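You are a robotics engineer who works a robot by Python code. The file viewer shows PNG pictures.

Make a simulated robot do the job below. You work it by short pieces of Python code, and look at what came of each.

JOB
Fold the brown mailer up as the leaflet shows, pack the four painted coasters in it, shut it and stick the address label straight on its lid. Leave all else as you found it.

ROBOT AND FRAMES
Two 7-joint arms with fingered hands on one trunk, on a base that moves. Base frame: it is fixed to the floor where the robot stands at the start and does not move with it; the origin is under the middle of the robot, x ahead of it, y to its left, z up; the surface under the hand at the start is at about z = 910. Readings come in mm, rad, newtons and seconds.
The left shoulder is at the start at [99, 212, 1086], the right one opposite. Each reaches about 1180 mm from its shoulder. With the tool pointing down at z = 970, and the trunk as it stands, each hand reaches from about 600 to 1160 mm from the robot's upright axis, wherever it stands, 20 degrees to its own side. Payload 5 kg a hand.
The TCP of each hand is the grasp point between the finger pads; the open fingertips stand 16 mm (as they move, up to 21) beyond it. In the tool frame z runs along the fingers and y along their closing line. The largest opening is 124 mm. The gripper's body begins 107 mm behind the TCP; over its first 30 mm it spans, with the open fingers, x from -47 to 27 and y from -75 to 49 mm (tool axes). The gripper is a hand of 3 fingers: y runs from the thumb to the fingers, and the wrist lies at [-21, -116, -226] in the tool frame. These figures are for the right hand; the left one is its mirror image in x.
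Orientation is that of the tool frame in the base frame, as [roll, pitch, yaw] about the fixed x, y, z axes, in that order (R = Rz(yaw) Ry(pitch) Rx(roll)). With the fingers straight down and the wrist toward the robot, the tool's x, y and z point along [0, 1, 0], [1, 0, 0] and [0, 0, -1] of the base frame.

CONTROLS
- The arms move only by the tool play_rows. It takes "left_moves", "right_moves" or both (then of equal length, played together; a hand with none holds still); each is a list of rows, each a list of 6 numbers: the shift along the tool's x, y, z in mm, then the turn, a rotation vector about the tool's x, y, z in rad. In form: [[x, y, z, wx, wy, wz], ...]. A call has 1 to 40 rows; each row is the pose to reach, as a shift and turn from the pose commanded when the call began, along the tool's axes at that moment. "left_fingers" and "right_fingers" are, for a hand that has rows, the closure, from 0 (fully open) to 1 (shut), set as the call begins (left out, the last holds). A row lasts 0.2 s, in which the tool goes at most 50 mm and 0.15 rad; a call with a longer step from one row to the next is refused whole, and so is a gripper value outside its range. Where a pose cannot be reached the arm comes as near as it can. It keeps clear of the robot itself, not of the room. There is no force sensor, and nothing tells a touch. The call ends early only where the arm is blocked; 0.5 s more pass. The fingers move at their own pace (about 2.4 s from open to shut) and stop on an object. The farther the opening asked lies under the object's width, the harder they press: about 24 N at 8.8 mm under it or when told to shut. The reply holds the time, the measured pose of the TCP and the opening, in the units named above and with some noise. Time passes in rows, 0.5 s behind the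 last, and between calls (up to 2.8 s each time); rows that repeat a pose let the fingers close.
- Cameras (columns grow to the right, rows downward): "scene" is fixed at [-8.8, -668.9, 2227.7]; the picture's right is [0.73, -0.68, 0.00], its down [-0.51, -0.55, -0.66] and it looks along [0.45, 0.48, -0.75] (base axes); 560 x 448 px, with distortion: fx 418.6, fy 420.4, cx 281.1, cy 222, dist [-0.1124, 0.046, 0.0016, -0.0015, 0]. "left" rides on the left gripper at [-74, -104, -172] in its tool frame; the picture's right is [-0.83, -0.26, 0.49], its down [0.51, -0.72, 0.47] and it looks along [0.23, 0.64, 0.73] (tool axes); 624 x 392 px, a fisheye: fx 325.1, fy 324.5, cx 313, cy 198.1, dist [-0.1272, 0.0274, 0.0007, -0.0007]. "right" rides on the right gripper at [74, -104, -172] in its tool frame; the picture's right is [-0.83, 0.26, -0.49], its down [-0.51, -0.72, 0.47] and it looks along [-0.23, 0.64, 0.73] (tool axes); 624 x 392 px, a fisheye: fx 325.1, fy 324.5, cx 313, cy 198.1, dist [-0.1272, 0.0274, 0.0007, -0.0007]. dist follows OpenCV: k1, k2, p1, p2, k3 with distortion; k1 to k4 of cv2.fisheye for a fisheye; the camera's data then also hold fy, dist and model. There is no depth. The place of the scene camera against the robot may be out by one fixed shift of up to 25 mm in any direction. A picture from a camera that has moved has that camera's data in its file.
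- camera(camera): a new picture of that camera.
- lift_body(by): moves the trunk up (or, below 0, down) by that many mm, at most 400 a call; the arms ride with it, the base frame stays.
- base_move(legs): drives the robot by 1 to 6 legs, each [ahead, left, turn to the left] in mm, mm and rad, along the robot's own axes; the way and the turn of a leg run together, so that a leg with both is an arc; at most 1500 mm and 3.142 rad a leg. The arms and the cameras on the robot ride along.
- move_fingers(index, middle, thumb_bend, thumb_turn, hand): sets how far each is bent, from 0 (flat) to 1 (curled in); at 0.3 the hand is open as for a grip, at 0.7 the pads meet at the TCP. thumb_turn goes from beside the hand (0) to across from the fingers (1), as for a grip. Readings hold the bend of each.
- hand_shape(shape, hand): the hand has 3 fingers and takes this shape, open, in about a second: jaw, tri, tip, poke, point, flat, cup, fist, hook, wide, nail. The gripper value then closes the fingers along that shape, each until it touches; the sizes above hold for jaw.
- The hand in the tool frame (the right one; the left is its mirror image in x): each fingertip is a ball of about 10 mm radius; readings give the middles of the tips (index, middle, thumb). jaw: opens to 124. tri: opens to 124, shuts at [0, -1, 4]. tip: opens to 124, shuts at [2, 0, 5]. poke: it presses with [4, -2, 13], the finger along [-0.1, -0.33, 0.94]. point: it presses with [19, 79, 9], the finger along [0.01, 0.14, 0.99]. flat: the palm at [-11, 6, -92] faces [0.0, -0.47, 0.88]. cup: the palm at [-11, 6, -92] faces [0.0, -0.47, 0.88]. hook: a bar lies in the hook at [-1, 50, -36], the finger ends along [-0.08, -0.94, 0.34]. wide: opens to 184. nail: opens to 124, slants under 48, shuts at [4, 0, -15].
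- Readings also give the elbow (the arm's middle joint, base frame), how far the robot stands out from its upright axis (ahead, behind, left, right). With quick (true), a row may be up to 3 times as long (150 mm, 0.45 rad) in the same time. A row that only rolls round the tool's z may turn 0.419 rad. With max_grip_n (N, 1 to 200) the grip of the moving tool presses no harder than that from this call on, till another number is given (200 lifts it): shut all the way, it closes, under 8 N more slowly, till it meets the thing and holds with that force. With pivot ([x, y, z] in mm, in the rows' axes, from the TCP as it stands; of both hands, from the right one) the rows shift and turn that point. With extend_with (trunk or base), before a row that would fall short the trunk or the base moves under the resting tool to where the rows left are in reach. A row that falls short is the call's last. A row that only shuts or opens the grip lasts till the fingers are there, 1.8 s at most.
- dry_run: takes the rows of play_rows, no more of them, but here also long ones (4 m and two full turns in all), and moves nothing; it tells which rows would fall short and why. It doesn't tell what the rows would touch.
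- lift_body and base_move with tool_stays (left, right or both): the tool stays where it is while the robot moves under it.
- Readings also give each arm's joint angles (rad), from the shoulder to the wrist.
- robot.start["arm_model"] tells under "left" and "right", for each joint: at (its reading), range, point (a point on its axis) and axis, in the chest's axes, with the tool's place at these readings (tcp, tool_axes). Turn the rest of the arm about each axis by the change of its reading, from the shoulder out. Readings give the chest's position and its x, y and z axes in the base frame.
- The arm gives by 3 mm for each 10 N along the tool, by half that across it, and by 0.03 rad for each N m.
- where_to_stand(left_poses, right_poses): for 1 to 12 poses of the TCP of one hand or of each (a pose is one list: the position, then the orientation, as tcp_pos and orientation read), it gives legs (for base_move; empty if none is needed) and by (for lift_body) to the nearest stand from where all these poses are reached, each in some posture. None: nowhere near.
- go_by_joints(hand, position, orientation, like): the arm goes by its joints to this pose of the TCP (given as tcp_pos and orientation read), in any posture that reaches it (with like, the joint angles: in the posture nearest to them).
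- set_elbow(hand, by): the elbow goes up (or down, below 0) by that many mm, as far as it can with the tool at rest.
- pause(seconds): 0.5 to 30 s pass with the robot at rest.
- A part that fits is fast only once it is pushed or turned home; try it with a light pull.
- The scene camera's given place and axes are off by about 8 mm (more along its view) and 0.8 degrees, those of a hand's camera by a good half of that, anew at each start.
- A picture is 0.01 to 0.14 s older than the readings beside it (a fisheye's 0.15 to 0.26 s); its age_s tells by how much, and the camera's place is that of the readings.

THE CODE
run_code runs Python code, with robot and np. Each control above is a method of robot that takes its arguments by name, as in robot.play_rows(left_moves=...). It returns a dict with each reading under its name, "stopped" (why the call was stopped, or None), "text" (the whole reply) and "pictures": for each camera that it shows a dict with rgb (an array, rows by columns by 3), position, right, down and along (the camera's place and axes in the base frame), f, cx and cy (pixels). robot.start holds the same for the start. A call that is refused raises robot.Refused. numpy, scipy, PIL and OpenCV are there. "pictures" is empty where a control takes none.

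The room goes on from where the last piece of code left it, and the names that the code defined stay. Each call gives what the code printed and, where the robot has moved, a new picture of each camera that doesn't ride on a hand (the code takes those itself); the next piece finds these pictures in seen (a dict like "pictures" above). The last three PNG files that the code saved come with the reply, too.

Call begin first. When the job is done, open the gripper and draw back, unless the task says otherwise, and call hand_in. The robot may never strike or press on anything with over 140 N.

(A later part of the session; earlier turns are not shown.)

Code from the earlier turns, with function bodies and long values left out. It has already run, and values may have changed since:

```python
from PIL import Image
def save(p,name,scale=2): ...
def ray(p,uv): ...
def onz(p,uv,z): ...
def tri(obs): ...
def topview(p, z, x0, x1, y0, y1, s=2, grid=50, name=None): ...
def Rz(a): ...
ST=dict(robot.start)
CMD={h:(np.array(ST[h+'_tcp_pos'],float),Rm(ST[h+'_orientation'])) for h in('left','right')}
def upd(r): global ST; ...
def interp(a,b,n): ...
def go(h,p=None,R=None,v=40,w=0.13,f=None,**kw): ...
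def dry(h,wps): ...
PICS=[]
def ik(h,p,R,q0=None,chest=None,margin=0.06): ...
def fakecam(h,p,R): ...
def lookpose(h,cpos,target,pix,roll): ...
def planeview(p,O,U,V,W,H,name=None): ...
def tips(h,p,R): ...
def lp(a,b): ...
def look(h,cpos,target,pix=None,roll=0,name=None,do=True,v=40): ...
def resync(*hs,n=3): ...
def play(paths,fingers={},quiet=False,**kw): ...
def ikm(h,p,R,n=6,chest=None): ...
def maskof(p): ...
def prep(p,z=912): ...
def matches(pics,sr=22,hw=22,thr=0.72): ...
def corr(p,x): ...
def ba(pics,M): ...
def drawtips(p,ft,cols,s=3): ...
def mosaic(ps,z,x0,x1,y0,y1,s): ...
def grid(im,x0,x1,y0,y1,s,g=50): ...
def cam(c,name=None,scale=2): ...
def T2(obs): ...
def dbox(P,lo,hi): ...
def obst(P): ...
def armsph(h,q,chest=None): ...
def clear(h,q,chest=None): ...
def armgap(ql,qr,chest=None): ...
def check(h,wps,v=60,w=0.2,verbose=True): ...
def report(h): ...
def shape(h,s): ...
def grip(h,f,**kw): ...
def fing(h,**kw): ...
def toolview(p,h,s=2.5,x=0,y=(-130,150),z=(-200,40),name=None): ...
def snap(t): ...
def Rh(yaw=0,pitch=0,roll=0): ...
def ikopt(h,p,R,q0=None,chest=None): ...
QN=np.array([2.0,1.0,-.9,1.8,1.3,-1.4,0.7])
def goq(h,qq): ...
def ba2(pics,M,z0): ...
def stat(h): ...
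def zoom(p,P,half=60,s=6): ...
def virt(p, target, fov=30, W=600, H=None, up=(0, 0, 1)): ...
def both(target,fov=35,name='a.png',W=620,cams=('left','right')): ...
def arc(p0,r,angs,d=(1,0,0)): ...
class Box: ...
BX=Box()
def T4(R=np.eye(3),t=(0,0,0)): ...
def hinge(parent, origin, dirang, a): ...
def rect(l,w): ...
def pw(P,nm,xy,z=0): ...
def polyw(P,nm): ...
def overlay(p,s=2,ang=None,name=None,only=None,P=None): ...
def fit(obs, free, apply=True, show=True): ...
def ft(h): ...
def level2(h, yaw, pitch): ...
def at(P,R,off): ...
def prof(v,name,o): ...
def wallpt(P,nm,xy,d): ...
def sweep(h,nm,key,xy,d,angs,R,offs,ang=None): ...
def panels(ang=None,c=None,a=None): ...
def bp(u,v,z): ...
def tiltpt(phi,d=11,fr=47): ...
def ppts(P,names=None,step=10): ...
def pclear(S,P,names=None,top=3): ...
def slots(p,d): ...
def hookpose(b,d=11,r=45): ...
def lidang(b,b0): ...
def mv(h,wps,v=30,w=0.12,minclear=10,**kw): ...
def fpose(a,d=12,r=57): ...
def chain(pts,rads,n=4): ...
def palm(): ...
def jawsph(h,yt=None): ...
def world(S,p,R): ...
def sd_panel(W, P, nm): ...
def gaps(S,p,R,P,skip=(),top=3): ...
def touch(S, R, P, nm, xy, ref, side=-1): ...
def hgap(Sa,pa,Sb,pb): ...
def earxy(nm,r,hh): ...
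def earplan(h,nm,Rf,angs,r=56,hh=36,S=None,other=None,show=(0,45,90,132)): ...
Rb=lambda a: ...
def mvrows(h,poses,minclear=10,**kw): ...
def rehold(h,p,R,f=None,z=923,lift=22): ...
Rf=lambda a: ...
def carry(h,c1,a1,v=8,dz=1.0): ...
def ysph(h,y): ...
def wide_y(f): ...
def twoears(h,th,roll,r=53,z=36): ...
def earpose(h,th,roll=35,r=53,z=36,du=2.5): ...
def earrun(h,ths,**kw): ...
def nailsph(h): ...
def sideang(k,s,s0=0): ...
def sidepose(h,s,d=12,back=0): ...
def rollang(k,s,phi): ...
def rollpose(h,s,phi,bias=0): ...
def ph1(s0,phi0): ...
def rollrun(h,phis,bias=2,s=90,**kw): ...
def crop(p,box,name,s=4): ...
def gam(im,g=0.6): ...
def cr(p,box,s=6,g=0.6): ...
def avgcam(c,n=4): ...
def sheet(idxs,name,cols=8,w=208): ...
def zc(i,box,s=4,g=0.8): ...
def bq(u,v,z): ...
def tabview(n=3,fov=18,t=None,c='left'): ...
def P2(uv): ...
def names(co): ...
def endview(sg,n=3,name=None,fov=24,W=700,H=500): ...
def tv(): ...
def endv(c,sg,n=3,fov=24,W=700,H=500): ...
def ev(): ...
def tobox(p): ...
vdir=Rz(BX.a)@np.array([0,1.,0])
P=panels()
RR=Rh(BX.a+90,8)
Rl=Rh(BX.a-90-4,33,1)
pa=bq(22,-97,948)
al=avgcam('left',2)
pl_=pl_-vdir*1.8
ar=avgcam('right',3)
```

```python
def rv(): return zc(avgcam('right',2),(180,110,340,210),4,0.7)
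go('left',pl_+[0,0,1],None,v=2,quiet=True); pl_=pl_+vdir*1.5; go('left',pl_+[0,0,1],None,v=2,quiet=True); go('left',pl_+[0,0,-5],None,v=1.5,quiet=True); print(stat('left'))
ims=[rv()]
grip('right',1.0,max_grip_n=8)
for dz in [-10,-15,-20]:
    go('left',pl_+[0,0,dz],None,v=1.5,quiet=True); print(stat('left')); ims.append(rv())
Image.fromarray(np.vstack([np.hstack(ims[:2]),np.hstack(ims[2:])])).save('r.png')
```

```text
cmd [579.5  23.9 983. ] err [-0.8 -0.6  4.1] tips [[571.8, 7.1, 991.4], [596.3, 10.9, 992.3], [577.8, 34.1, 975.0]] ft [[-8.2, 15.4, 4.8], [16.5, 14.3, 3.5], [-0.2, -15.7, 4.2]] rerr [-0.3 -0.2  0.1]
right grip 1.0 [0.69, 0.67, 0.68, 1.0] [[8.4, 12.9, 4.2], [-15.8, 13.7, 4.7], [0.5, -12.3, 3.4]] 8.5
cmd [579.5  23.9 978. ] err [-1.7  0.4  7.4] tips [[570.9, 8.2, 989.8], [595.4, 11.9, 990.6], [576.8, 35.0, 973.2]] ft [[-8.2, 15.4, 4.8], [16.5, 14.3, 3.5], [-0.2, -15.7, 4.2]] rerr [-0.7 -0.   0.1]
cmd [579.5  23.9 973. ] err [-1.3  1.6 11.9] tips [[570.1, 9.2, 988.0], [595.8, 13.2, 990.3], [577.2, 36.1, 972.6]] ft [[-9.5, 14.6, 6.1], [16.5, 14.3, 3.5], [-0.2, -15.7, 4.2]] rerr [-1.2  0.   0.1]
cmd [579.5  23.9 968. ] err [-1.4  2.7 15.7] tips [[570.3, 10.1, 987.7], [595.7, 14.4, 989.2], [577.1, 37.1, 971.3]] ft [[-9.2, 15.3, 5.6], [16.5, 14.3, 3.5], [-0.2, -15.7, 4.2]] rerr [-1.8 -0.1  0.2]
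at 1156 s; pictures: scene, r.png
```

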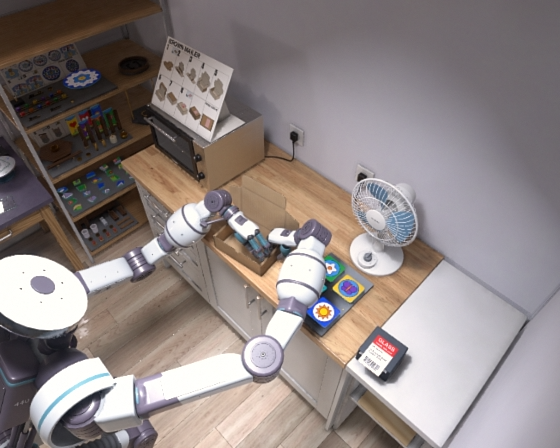

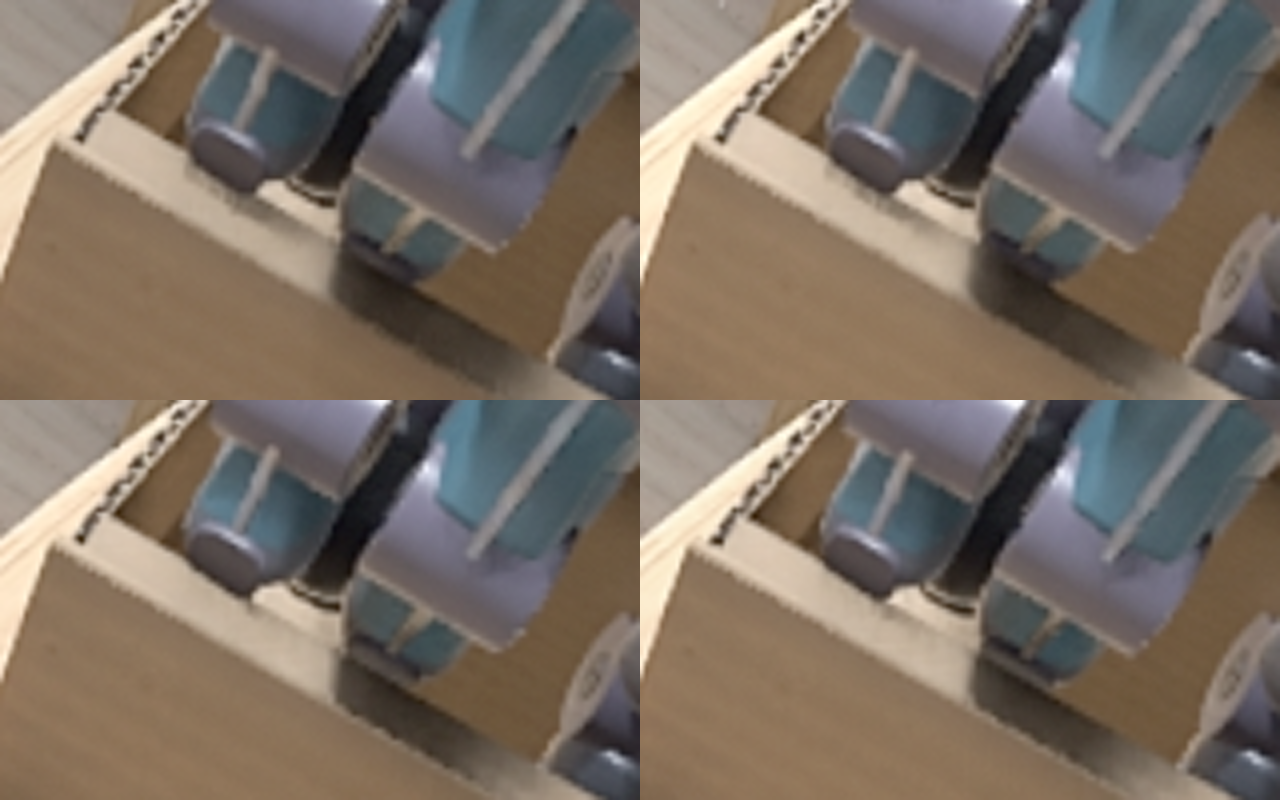

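```python
go('left',pl_+[0,0,-20]-vdir*1.2,None,v=1,quiet=True); print(stat('left'))
grip('right',0.7,max_grip_n=24); ims=[rv()]
upd(robot.pause(seconds=20)); print(stat('left')); ims.append(rv())
go('left',pl_+[0,0,-6]-vdir*0.5,None,v=2,quiet=True); print(stat('left')); ims.append(rv())
go('left',pl_+[0,0,8],None,v=2,quiet=True); ims.append(rv())
Image.fromarray(np.vstack([np.hstack(ims[:2]),np.hstack(ims[2:])])).save('r.png')
al=avgcam('left',2); Image.fromarray(zc(al,(220,220,440,392),5,0.6)).save('l.png')
```

```text
cmd [579.7  22.7 968. ] err [-2.4  0.6 17.1] tips [[569.8, 8.1, 988.9], [594.9, 11.1, 990.6], [576.3, 33.8, 972.7]] ft [[-8.8, 14.1, 5.0], [16.5, 14.3, 3.5], [-0.2, -15.7, 4.2]] rerr [-1.7 -0.2  0.3]
right grip 0.7 [0.58, 0.58, 0.59, 1.0] [[9.1, 28.3, 4.4], [-14.4, 27.6, 5.8], [-0.7, -29.3, 3.5]] 35.1
cmd [579.7  22.7 968. ] err [-1.5 -3.4  1.5] tips [[571.3, 4.6, 972.5], [595.7, 6.9, 974.7], [577.3, 30.1, 957.4]] ft [[-8.1, 13.5, 5.1], [16.5, 14.3, 3.5], [-0.2, -15.7, 4.2]] rerr [-0.1 -0.1  0. ]
cmd [579.6  23.4 982. ] err [-0.3 -0.9  0.9] tips [[572.4, 7.8, 985.9], [596.8, 10.1, 988.1], [578.4, 33.3, 970.8]] ft [[-8.1, 13.5, 5.1], [16.5, 14.3, 3.5], [-0.2, -15.7, 4.2]] rerr [-0.1 -0.1  0. ]
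at 1183 s; pictures: scene, r.png, l.png
```

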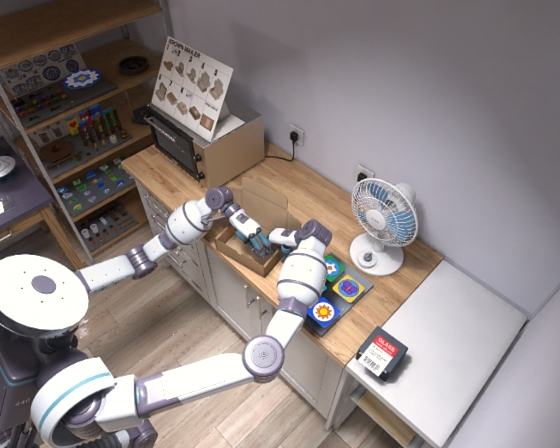

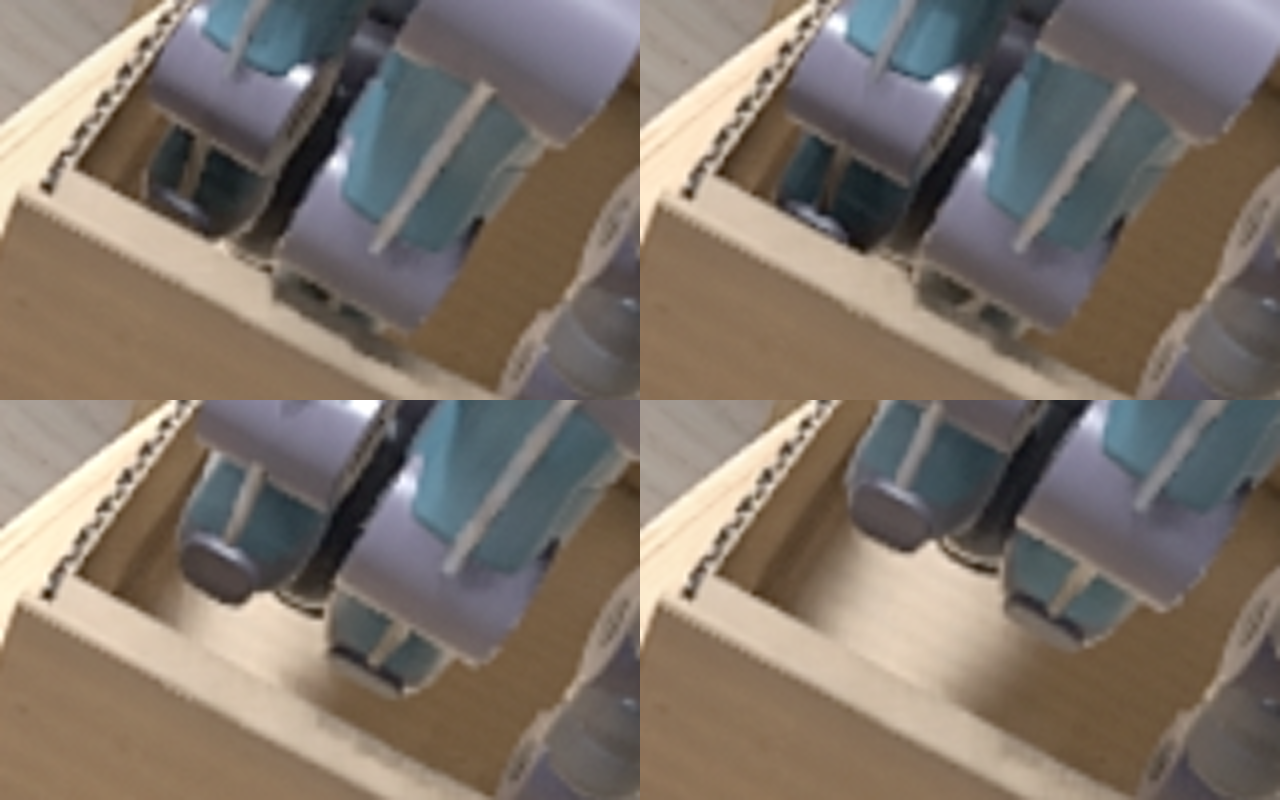

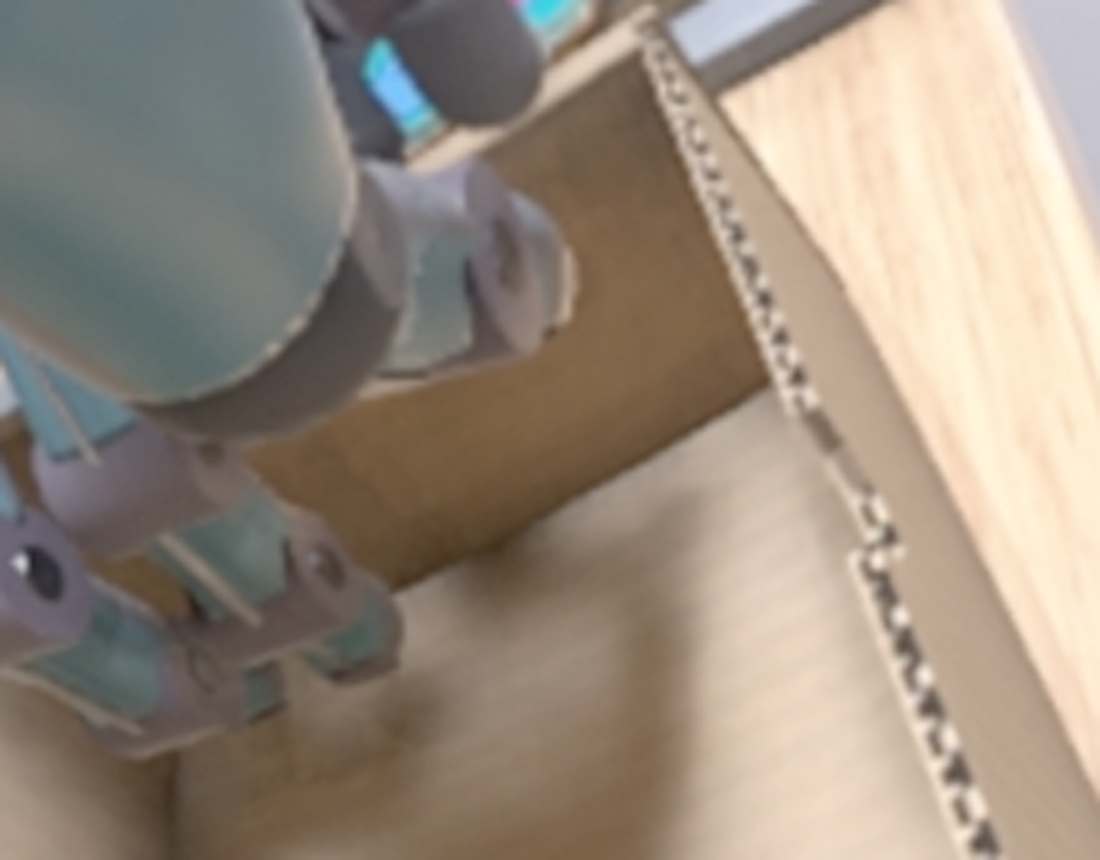

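```python
BX.ang.update(sR=90,rR=90,iR=90); BX.c=BX.c-vdir[:2]*6
mv('left',[(CMD['left'][0]+[0,0,35],CMD['left'][1])],v=10,quiet=True)
mv('left',[(np.array([520,250,1090.]),Rh(-45,10))],v=25)
c=CMD['right']; mv('right',[(c[0]+[0,0,75]-vdir*3,c[1])],v=10,quiet=True)
tgt=bq(-72,-111,981); cp=bq(-72-120,-111,985); pv,Rv=lookpose('right',cp,tgt,(100,196),-65)
mv('right',[(np.array([560,-40,1090.]),Rh(60,10))],v=25,f=0.93,quiet=True)
mv('right',[(np.array([540,-70,1110.]),Rh(20,40)),(pv+[-40,-10,30],Rv)],v=25,quiet=True); mv('right',[(pv,Rv)],v=15)
e1=endv('right',-1,n=2,fov=20,W=600,H=420)[0]
mv('left',[(np.array([480,380,1100.]),Rh(-45,10))],v=25,quiet=True)
mv('right',[(pv+vdir*222,Rv)],v=25)
e2=endv('right',1,n=2,fov=20,W=600,H=420)[0]
Image.fromarray(np.hstack([e2,e1])).save('r.png')
```

```text
left: pos [ 516.7  249.9 1090.5] err [-3.3 -0.1  0.5] rerr [ 0.2 -0.   0.2] w 9.2 clear ('counter', 199, 5)
right: pos [ 614.8 -101.3 1077.7] err [ 1.1 -1.4 -1.1] rerr [-0.2 -0.1  0. ] w 7.8 clear ('counter', 72, 13)
right: pos [ 584.   118.5 1078.9] err [ 2.6 -1.2  0.1] rerr [-0.3  0.1  0.1] w 7.8 clear ('counter', 95, 13)
at 1200 s; pictures: scene, r.png
```

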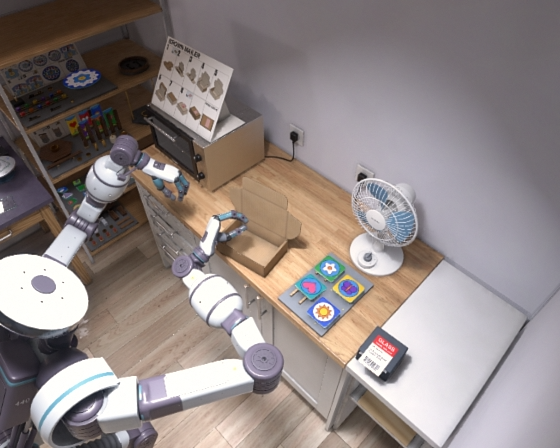

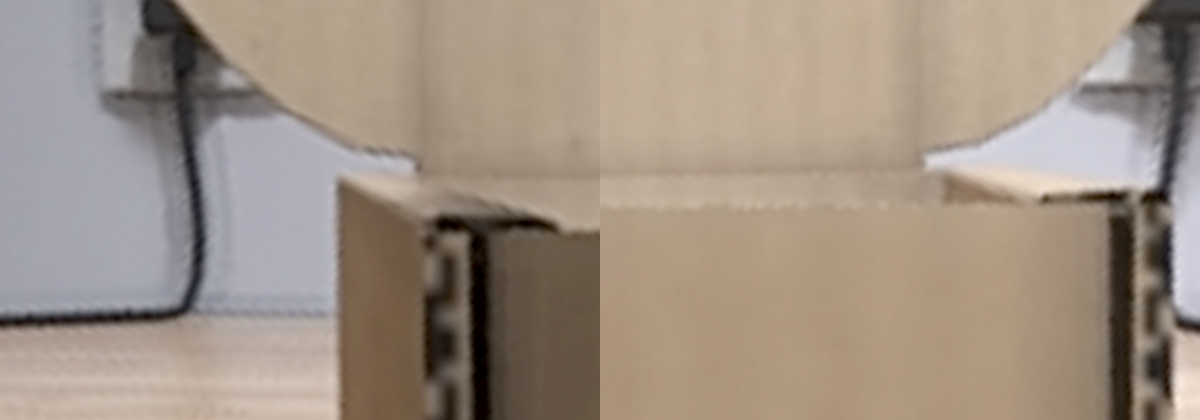

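```python
mv('right',[(np.array([540,-30,1120.]),Rh(20,40)),(np.array([620,-150,1080.]),Rh(30,10))],v=25,f=0.0)
V=[]
for cp,tg,roll in [((520,-225,1130),(680,-225,940),0),((640,-60,1130),(680,-225,940),0),((500,-330,1060),(660,-230,940),0)]:
    p,R=lookpose('right',np.array(cp,float),tg,(190,196),roll); q,e=ik('right',p,R,np.array(ST['right_joint angles']),margin=0.02)
    S=ysph('right',71); W=world(S,p,R)
    print(p.round(),R[:,2].round(2),round(e,1),q.round(1),clear('right',q),'zmin',(W[:,2]-W[:,3]).min().round(),'xmax',W[:,0].max().round(),gaps(S,p,R,panels(),top=1))
    V.append((p,R))
```

```text
right: pos [ 622.3 -151.8 1079.8] err [ 2.3 -1.8 -0.2] rerr [-0.   0.3  0.1] w 115.3 clear ('fan', 203, 15)
[ 610. -305.  954.] [ 0.19  0.18 -0.97] 0.0 [ 2.1  1.2 -1.4  1.8  1.  -1.2  1.3] ('coasters', 82, 15) zmin 936.0 xmax 677.0 [(238, 'rR', 53)]
[ 580. -198.  979.] [ 0.03 -0.19 -0.98] 0.0 [ 2.6  0.6 -2.   1.6  1.3 -2.   2.3] ('coasters', 108, 15) zmin 952.0 xmax 642.0 [(67, 'dustR', 53)]
[ 650. -321.  908.] [ 0.28  0.48 -0.83] 0.0 [ 2.   1.2 -1.4  1.6  1.6 -0.5  0.5] ('holder', 1, 12) zmin 877.0 xmax 720.0 [(293, 'base', 38)]
at 1203 s; pictures: scene
```

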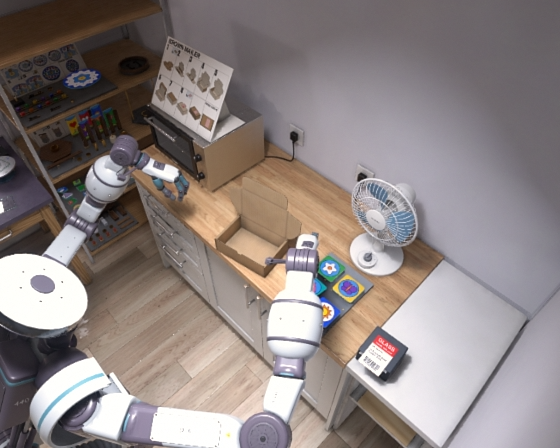

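```python
p,R=V[0]; mv('right',[(p+[0,0,60],R)],v=25); c1=avgcam('right',2)
p,R=V[1]; mv('right',[(np.array([620,-215,1040.]),Rh(50,0))],v=25); c2=avgcam('right',2)
p,R=lookpose('right',np.array([440,-230,985.]),(680,-230,935),(120,196),-65); S=ysph('right',71); W=world(S,p,R); print(p.round(),(W[:,2]-W[:,3]).min().round(),W[:,0].max().round())
save(c1,'a.png'); save(c2,'b.png')
```

```text
right: pos [ 610.7 -303.2 1012.6] err [ 0.6  1.9 -1.1] rerr [ 0.1 -0.1  0. ] w 115.3 clear ('coasters', 141, 15)
right: pos [ 621.8 -216.8 1040. ] err [ 1.8 -1.8  0. ] rerr [-0.2 -0.   0.1] w 115.3 clear ('coasters', 175, 15)
[ 624. -322. 1041.] 959.0 667.0
at 1211 s; pictures: scene, a.png, b.png
```

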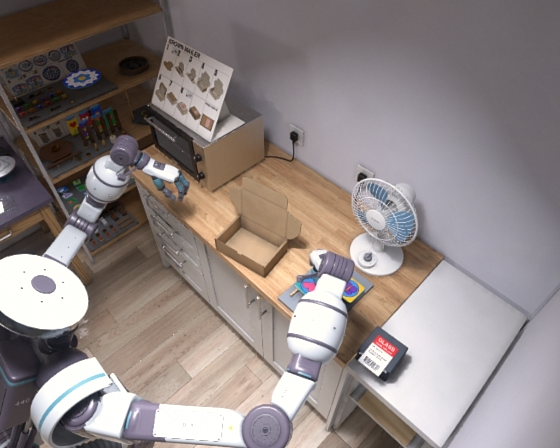

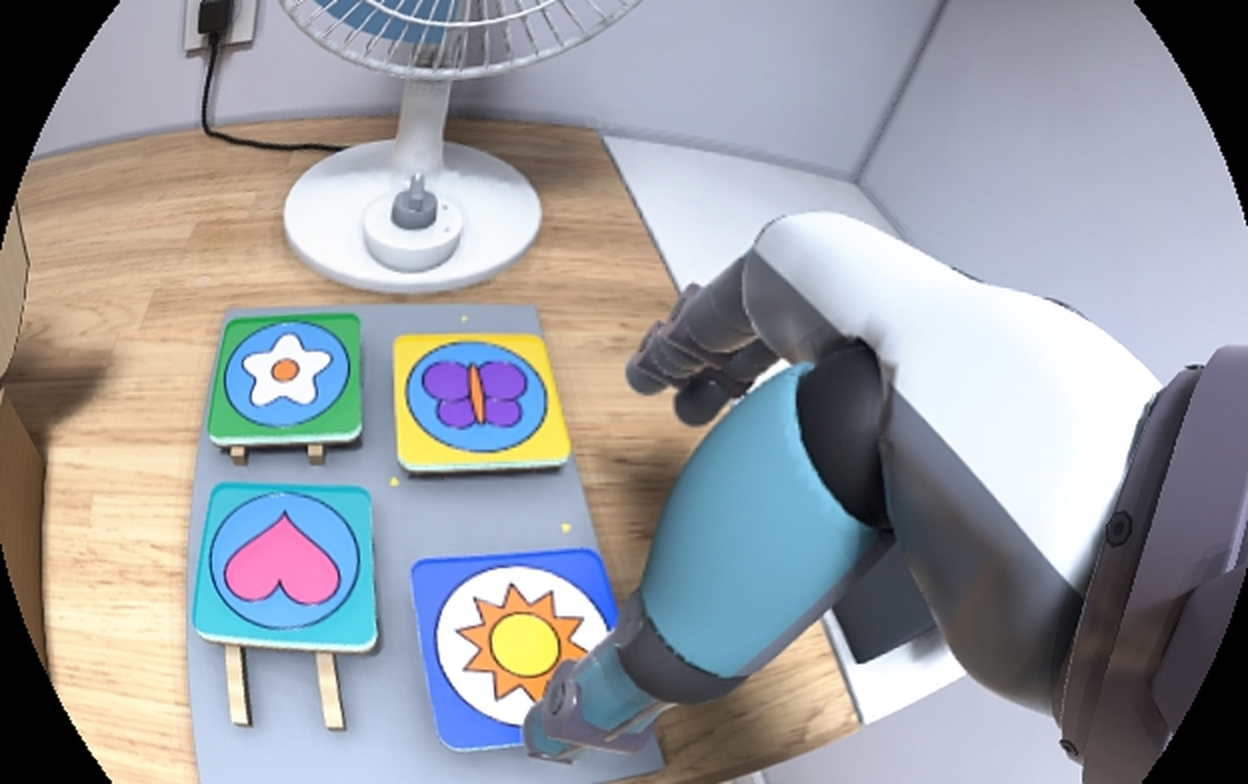

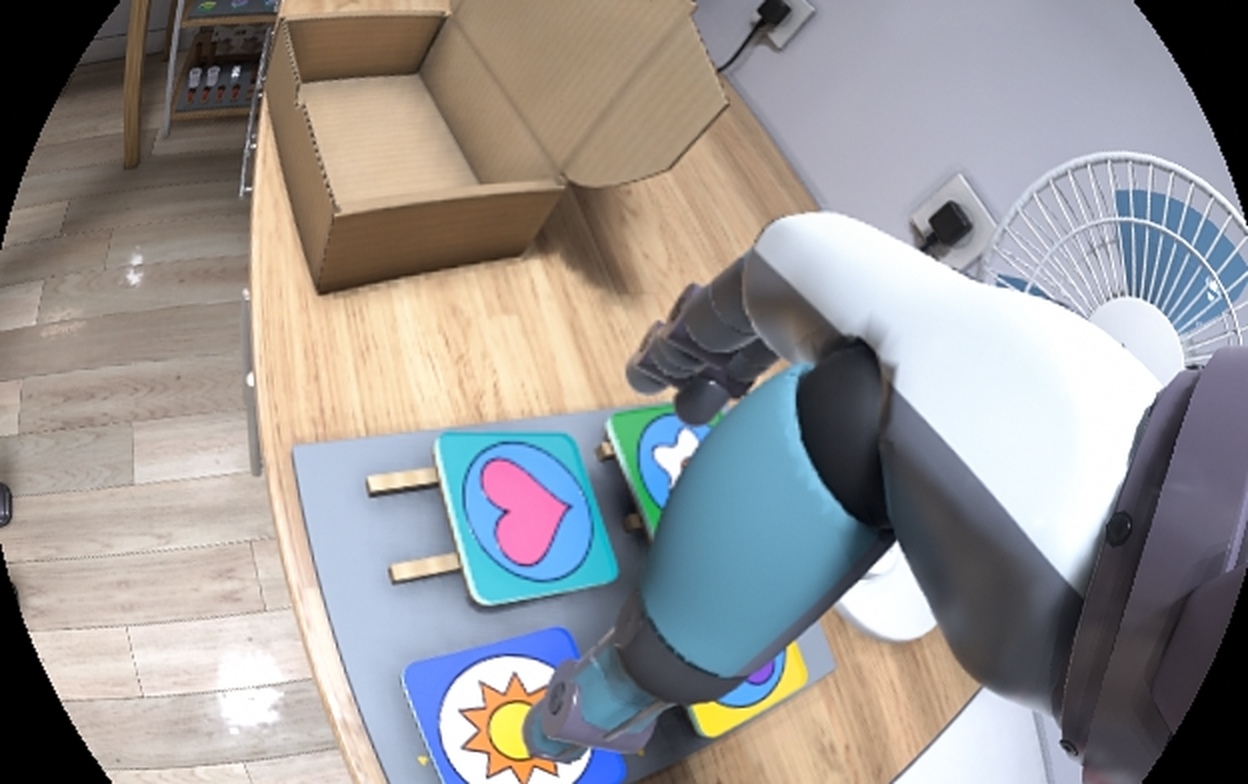

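```python
mv('right',[(np.array([600,-260,1080.]),Rh(20,35))],v=25,f=0.9,quiet=True)
mv('right',[(p+[0,0,10],R)],v=20); c3=avgcam('right',3)
vv=virt(c3,(650,-228,935),fov=70,W=1400,H=600); Image.fromarray(gam(vv['rgb'],0.8)).save('a.png')
Image.fromarray(np.hstack([topview(c1,940,520,830,-345,-105,s=2.5),topview(PICS[9],940,520,830,-345,-105,s=2.5)])).save('b.png')
```

```text
right: pos [ 624.6 -323.5 1050.6] err [ 0.5 -1.2 -0.8] rerr [ 0.1  0.2 -0.1] w 11.3 clear ('coasters', 76, 13)
at 1217 s; pictures: scene, a.png, b.png
```

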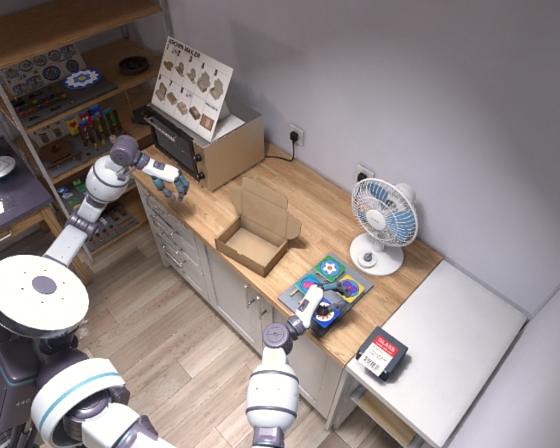

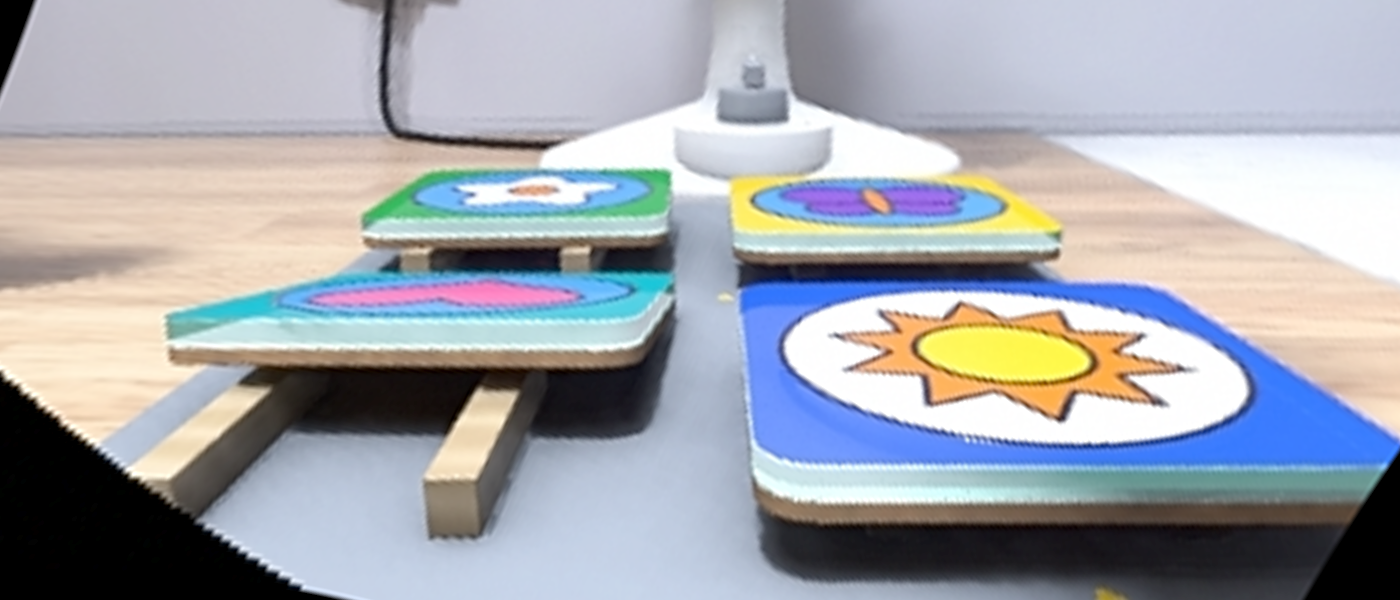

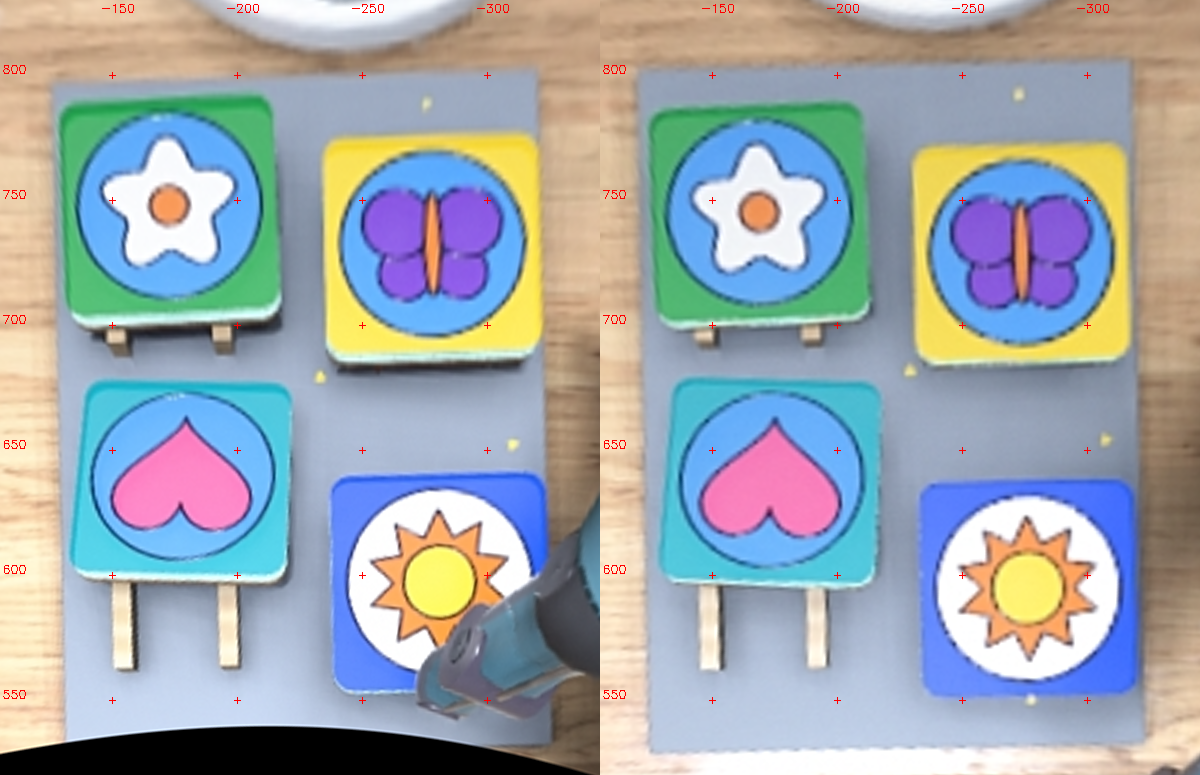

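```python
def T3(*o): 
    X,r=tri([(p,np.array(uv,float) if p['cam']=='virt' else P2(uv)) for p,uv in o]); return X.round(1),np.round(r,1)
print('flower',T3((c1,(285,370)),(vv,(533,190))))
print('sun',T3((c1,(524,644)),(vv,(1005,351))))
print('butterfly',T3((c1,(476,395)),(vv,(876,201))))
print('heart tip',T3((c1,(286,513)),(vv,(488,281)),(c2,(570,508))),T3((c1,(286,513)),(c2,(570,508))))
print('heart notch',T3((c1,(280,584)),(c2,(503,514))))
print('stick R',T3((c1,(336,726)),(vv,(452,483)),(c2,(392,573))))
print('stick L',T3((c1,(241,722)),(c2,(369,485))))
print('mat corner',T3((c1,(664,768)),(c1,(664,768))) if 0 else '', T3((c1,(566,527)),(c2,(641,754))), T3((c1,(394,482)),(vv,(726,297))))
def onx(p,uv,x):
    r=ray(p,uv)[0]; return (p['position']+r*(x-p['position'][0])/r[0]).round(1)
print('stick bottom',onx(vv,(452,537),565),onx(vv,(452,483),565))
print('sun side',[onx(vv,(1000,y),555) for y in (463,505,525)])
print('heart side',[onx(vv,(450,y),598) for y in (318,350,368)])
print('flower side',[onx(vv,(520,y),705) for y in (221,237,247)],'butterfly side',[onx(vv,(880,y),690) for y in (233,252,262)])
```

```text
flower (array([ 746.4, -173.3,  941.6]), array([0.2, 0.2]))
sun (array([ 596.8, -279.8,  942.5]), array([0.2, 0.2]))
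butterfly (array([ 729.4, -277.2,  942. ]), array([0., 0.]))
heart tip (array([ 666.9, -177.6,  934.4]), array([1.9, 0.2, 1.8])) (array([ 644.2, -186.6,  973.2]), array([1.2, 1.2]))
heart notch (array([ 612.4, -184.4,  974.3]), array([0.5, 0.5]))
stick R (array([ 567. , -194.9,  932.7]), array([1.9, 0.5, 2.3]))
stick L (array([ 555.1, -168.8,  986.5]), array([0.4, 0.4]))
mat corner  (array([ 649.7, -308.1,  947.2]), array([1.1, 1.1])) (array([ 689.1, -233.5,  924.3]), array([0.2, 0.2]))
stick bottom [ 565.  -195.4  925.1] [ 565.  -196.   933.5]
sun side [array([ 555. , -268. ,  942.3]), array([ 555. , -268.5,  936.5]), array([ 555. , -268.7,  933.7])]
heart side [array([ 598. , -187.8,  947. ]), array([ 598. , -187.4,  941.3]), array([ 598. , -187.1,  938.1])]
flower side [array([ 705. , -177.7,  940.6]), array([ 705. , -177.4,  936.2]), array([ 705. , -177.3,  933.4])] butterfly side [array([ 690. , -272.7,  941.3]), array([ 690. , -272.9,  936.3]), array([ 690. , -273. ,  933.7])]
at 1217 s; pictures: none, as the robot has not moved
```

```python
obs=[(c2,'base',(-75,-117),(319,293)),(c2,'base',(75,-117),(523,256)),(c2,'sR',(68,-73.5),(336,216)),(c2,'sR',(68,73.5),(565,188)),(c2,'base',(72.5,107),(418,73)),(c2,'sL',(68,73.5),(283,15)),(c2,'dustR',(60,117),(727,103))]
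print([pw(panels(),o[1],o[2]).round() for o in obs])
fit(obs,['x','y','a','back']); overlay(c2,name='a.png',only=['base','sR','rR','rL','lid','dustR','front'])
vdir=Rz(BX.a)@np.array([0,1.,0]); udir=Rz(BX.a)@np.array([1.,0,0])
CO={'sun':((596.6,-280.3),1.4),'butterfly':((731,-277.5),1.4),'heart':((640,-178),-1.5),'flower':((746.7,-173.4),2.5)}
q=np.array(QN)
for nm,yaw in [('sun',0),('butterfly',0),('heart',90),('flower',90)]:
    c,a=CO[nm]; R=Rh(a+yaw,0); p=np.r_[c,943.5]; q,e=ikopt('right',p,R,QN); print(nm,round(e,1),q.round(1),clear('right',q))
R=Rh(BX.a+90,0); p=bq(10,0,930); q,e=ikopt('right',p,R,QN); print('place',round(e,1),q.round(1),clear('right',q),gaps(ysph('right',61),p,R,panels(),top=4))
```

```text
[array([555., -12., 911.]), array([703.,  10., 911.]), array([556., -10., 979.]), array([701.,  11., 979.]), array([668., 231., 911.]), array([522., 218., 979.]), array([ 725.,  -34., 1095.])]
{'x': 607.7, 'y': 107.1, 'a': 12.3, 'back': 86.0} res [-0.3  1.2 -0.3 -0.1  1.5 -1.6 -1.3 -0.7  0.4  1.  -0.1  0.3 -0.2  1. ]
sun 0.0 [ 2.   1.1 -1.1  1.7  1.2 -1.3  0.6] ('coasters', 81, 15)
butterfly 0.0 [ 2.   0.8 -1.1  1.3  1.1 -1.3  0.4] ('coasters', 81, 15)
heart 0.0 [ 2.1  0.7 -1.2  1.1  1.9 -1.6 -1.2] ('coasters', 81, 15)
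flower 9.6 [ 2.2  0.3 -1.2  0.2  1.8 -1.7 -1.6] ('fan', 25, 11)
place 0.0 [ 2.1  0.4 -1.2  1.1  1.9 -1.5 -1. ] ('coasters', 93, 8) [(2, 'base', 25), (11, 'tuck', 54), (12, 'lid', 54), (13, 'dustR', 54)]
at 1217 s; pictures: a.png
```

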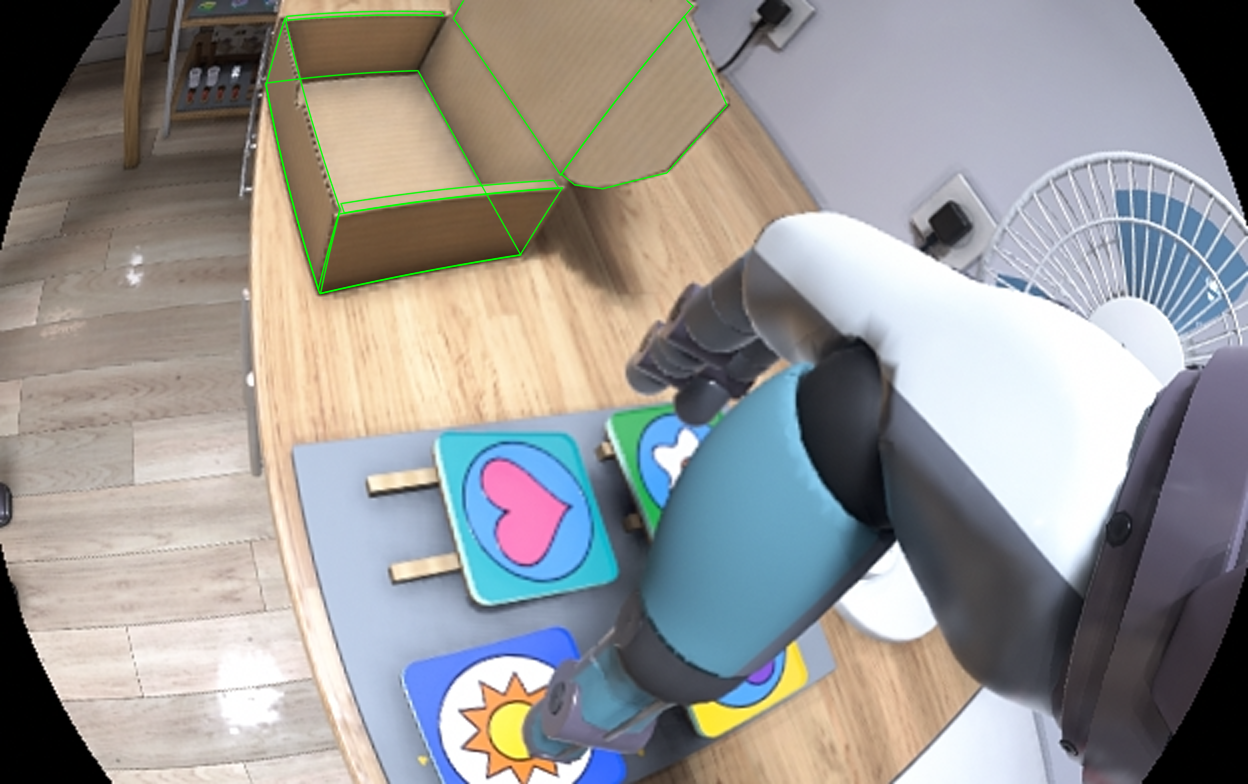

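```python
mv('right',[(np.array([600,-240,1090.]),Rh(20,35)),(np.array([560,-60,1070.]),Rh(20,5))],v=25,f=0.7)
Rg=Rh(BX.a-1,0); pg=bq(-74,-28,952)
mv('right',[(pg+[0,0,75],Rg)],v=25,quiet=True); mv('right',[(pg,Rg)],v=12,quiet=True)
grip('right',1.0,max_grip_n=15)
carry('right',(628,100),-3,v=4,dz=0.5)
grip('right',0.7,max_grip_n=24)
c=CMD['right'][0]
mv('right',[(np.r_[c[:2],1020],CMD['right'][1])],v=15,quiet=True)
mv('right',[(np.array([600,-60,1050]),Rh(70,5))],v=25,f=0.2)
print(np.round(ST['right_joint angles'],1))
ar=avgcam('right',2); al=avgcam('left',1)
overlay(ar,name='r.png',only=['base']); overlay(al,name='l.png',only=['base'])
```

```text
right: pos [ 560.7  -59.9 1068.6] err [ 0.7  0.1 -1.4] rerr [-0.1  0.2  0.1] w 35.4 clear ('coasters', 205, 15)
right grip 1.0 [0.7, 0.71, 0.68, 1.0] [[7.2, 3.8, 5.1], [-15.7, 4.9, 4.3], [0.5, -13.8, 4.6]] 0.0
right: pos [553.5  77.  951.9] err [ 0.9  1.1 -0.1] rerr [-0.1  0.   0.2] w 0.0 clear ('counter', 125, 15)
right grip 0.7 [0.58, 0.58, 0.58, 1.0] [[7.7, 29.1, 4.6], [-15.3, 28.4, 5.2], [-0.5, -30.0, 3.8]] 37.1
right: pos [ 600.2  -61.8 1049.1] err [ 0.2 -1.8 -0.9] rerr [ 0.2 -0.1 -0. ] w 100.6 clear ('coasters', 184, 15)
[ 2.2  0.8 -1.2  1.4  1.9 -1.3 -0.6]
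at 1237 s; pictures: scene, r.png, l.png
```

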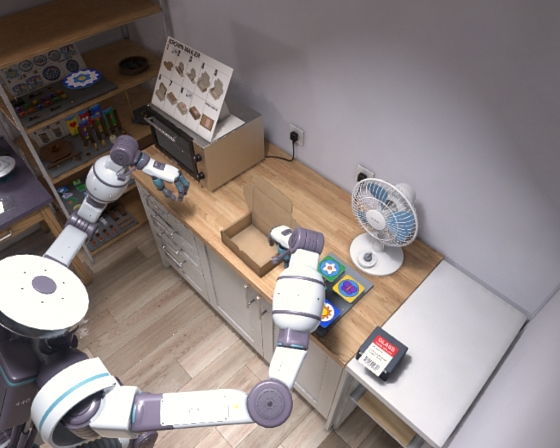

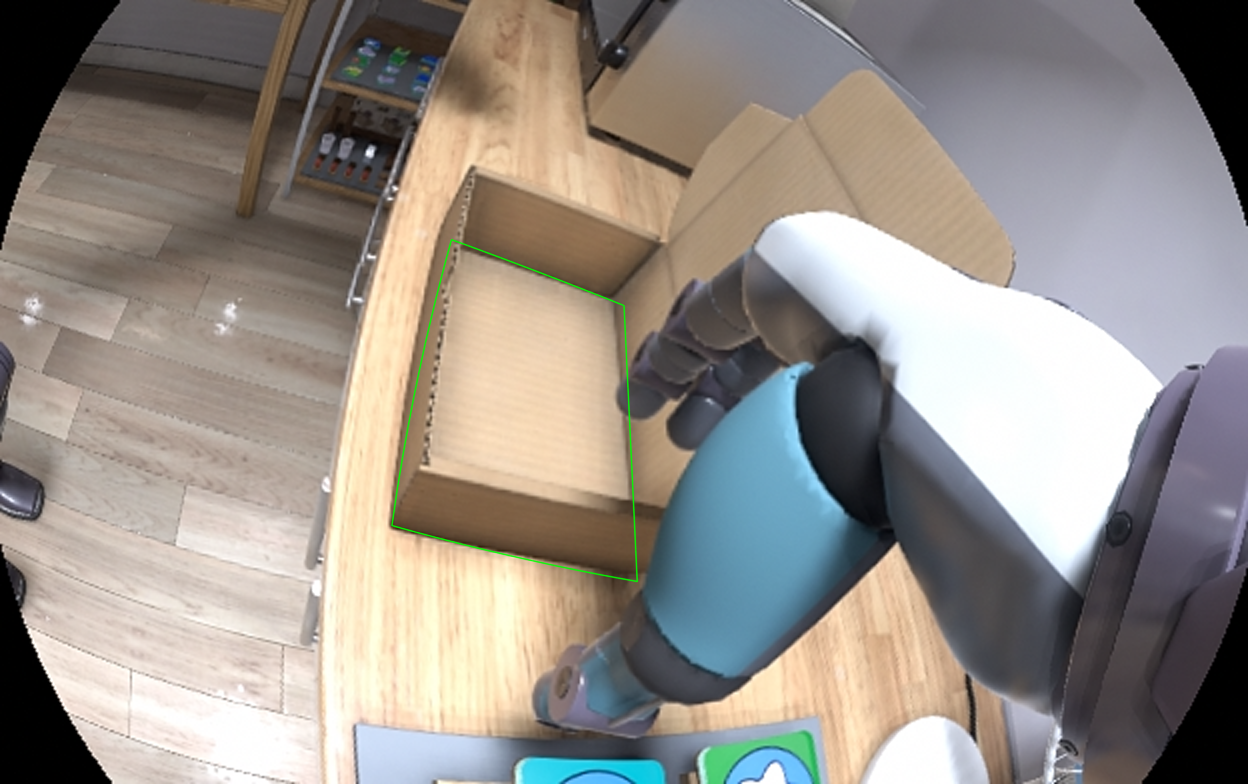

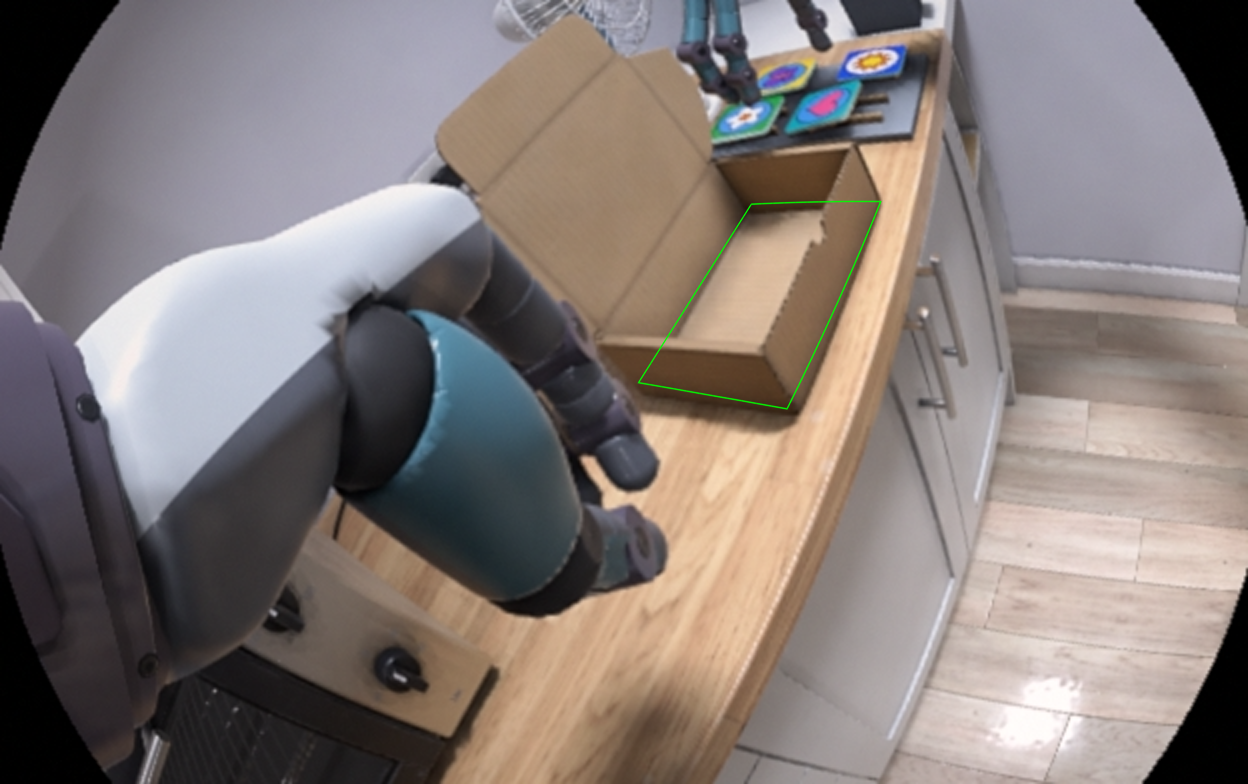

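```python
obs=[(ar,'base',(-75,-117),(391,528)),(ar,'base',(72.5,107),(613,302)),(ar,'sL',(68,73.5),(472,166)),(ar,'sR',(68,-73.5),(421,470)),(ar,'lid',(144.5,104),(803,116)),
     (al,'base',(-75,-117),(880,199)),(al,'sL',(68,73.5),(764,353)),(al,'base',(-75,117),(797,413)),(al,'lid',(144.5,-104),(616,54))]
fit(obs,['x','y','a','back'])
vdir=Rz(BX.a)@np.array([0,1.,0]); udir=Rz(BX.a)@np.array([1.,0,0])
mv('left',[(np.array([490,300,1090.]),Rh(-50,5))],v=25,quiet=True)
c,a=CO['sun']; Rg=Rh(a,0); pg=np.r_[c,944.]+Rg@np.array([1.5,0,0])
mv('right',[(pg+[0,0,70],Rg)],v=25,f=0.14,quiet=True); mv('right',[(pg+[0,0,22],Rg)],v=10)
print(stat('right'))
ar=avgcam('right',2); save(ar,'r.png')
```

```text
{'x': 622.7, 'y': 103.7, 'a': -0.1, 'back': 84.1} res [-0.4 -0.2 -1.5 -0.5  0.4 -0.4  2.8 -1.9 -0.4  2.   0.6  0.5 -1.  -3.1  1.8 -0.4  0.5 -1.2]
right: pos [ 598.4 -280.   965.9] err [ 1.8 -1.2 -0.1] rerr [-0.   0.   0.3] w 108.1 clear ('coasters', 103, 15)
cmd [ 596.6 -278.8  966. ] err [ 1.8 -1.2 -0.1] tips [[660.5, -269.0, 961.1], [661.2, -294.3, 961.5], [533.0, -281.5, 962.0]] ft [[9.1, 62.4, 4.8], [-16.2, 62.3, 4.4], [0.5, -65.4, 3.9]] rerr [-0.   0.   0.3]
at 1242 s; pictures: scene, r.png
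```

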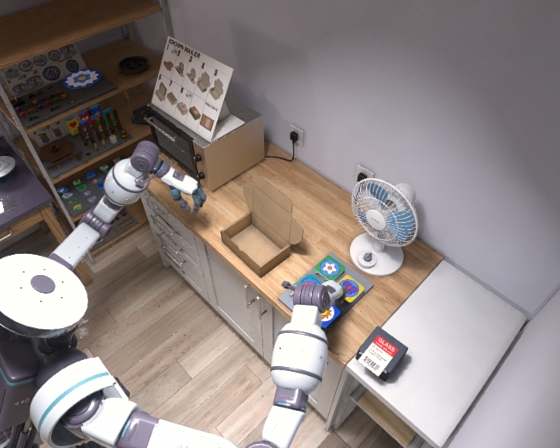

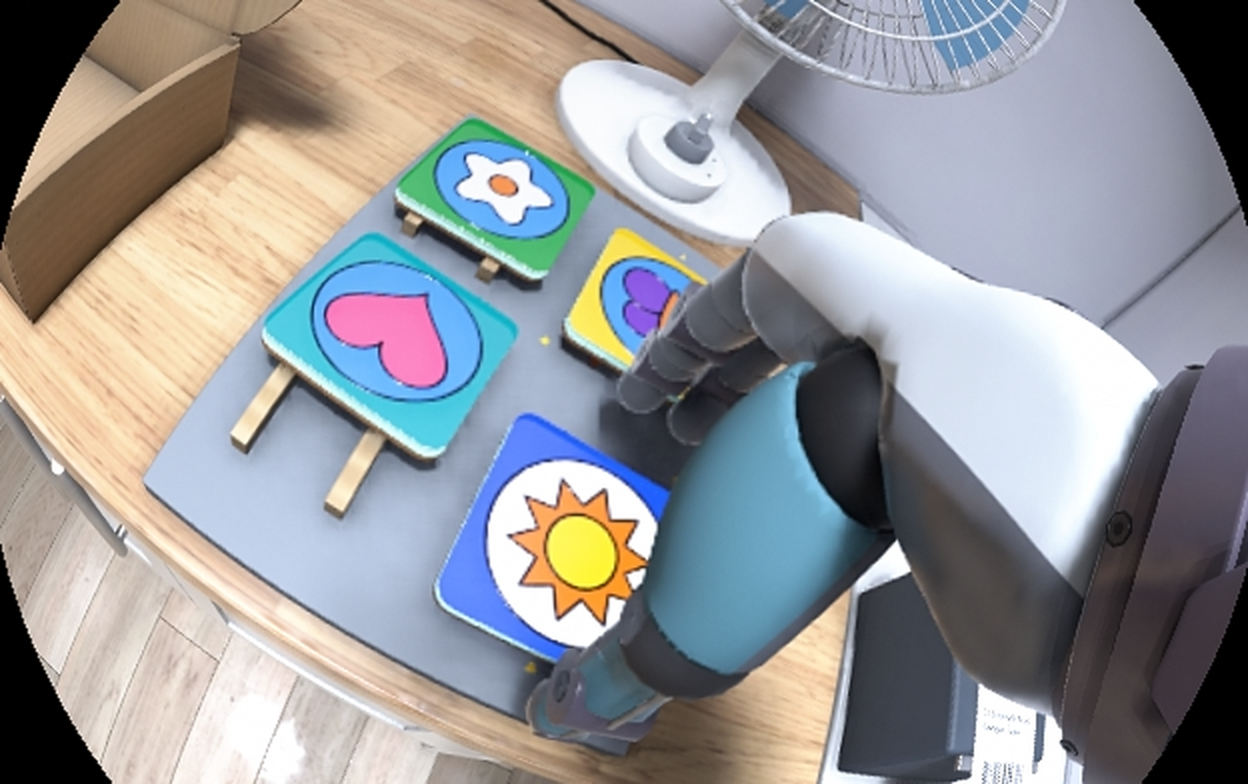

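```python
print(onz(ar,P2((581,553)),942),onz(ar,P2((503,185)),942))
go('right',np.r_[pg[:2],943.5],None,v=4)
grip('right',1.0,max_grip_n=12); print(stat('right'))
go('right',np.r_[pg[:2],962],None,v=3); 
ar=avgcam('right',1); al=avgcam('left',2); save(ar,'r.png')
vv=virt(al,(597,-280,955),fov=16,W=800,H=500); Image.fromarray(vv['rgb']).save('l.png')
```

```text
[[ 596.713 -278.197  942.   ]] [[ 745.256 -172.439  942.   ]]
right: pos [ 596.7 -280.2  942.2] err [ 0.1 -1.4 -1.3] rerr [-0.   0.   0.2] w 108.1 clear ('coasters', 80, 15)
right grip 1.0 [0.43, 0.43, 0.44, 0.99] [[7.3, 52.2, 5.0], [-15.7, 52.0, 4.2], [0.5, -51.1, 4.2]] 83.0
cmd [ 596.6 -278.8  943.5] err [ 0.1 -1.4 -1.2] tips [[648.7, -271.4, 937.3], [649.1, -294.4, 938.1], [545.6, -281.1, 938.1]] ft [[7.3, 52.2, 5.0], [-15.7, 52.0, 4.2], [0.5, -51.1, 4.2]] rerr [-0.   0.   0.2]
right: pos [ 598.4 -279.1  960.3] err [ 1.8 -0.3 -1.7] rerr [-0.   0.   0.3] w 79.7 clear ('coasters', 99, 15)
at 1247 s; pictures: scene, r.png, l.png
```

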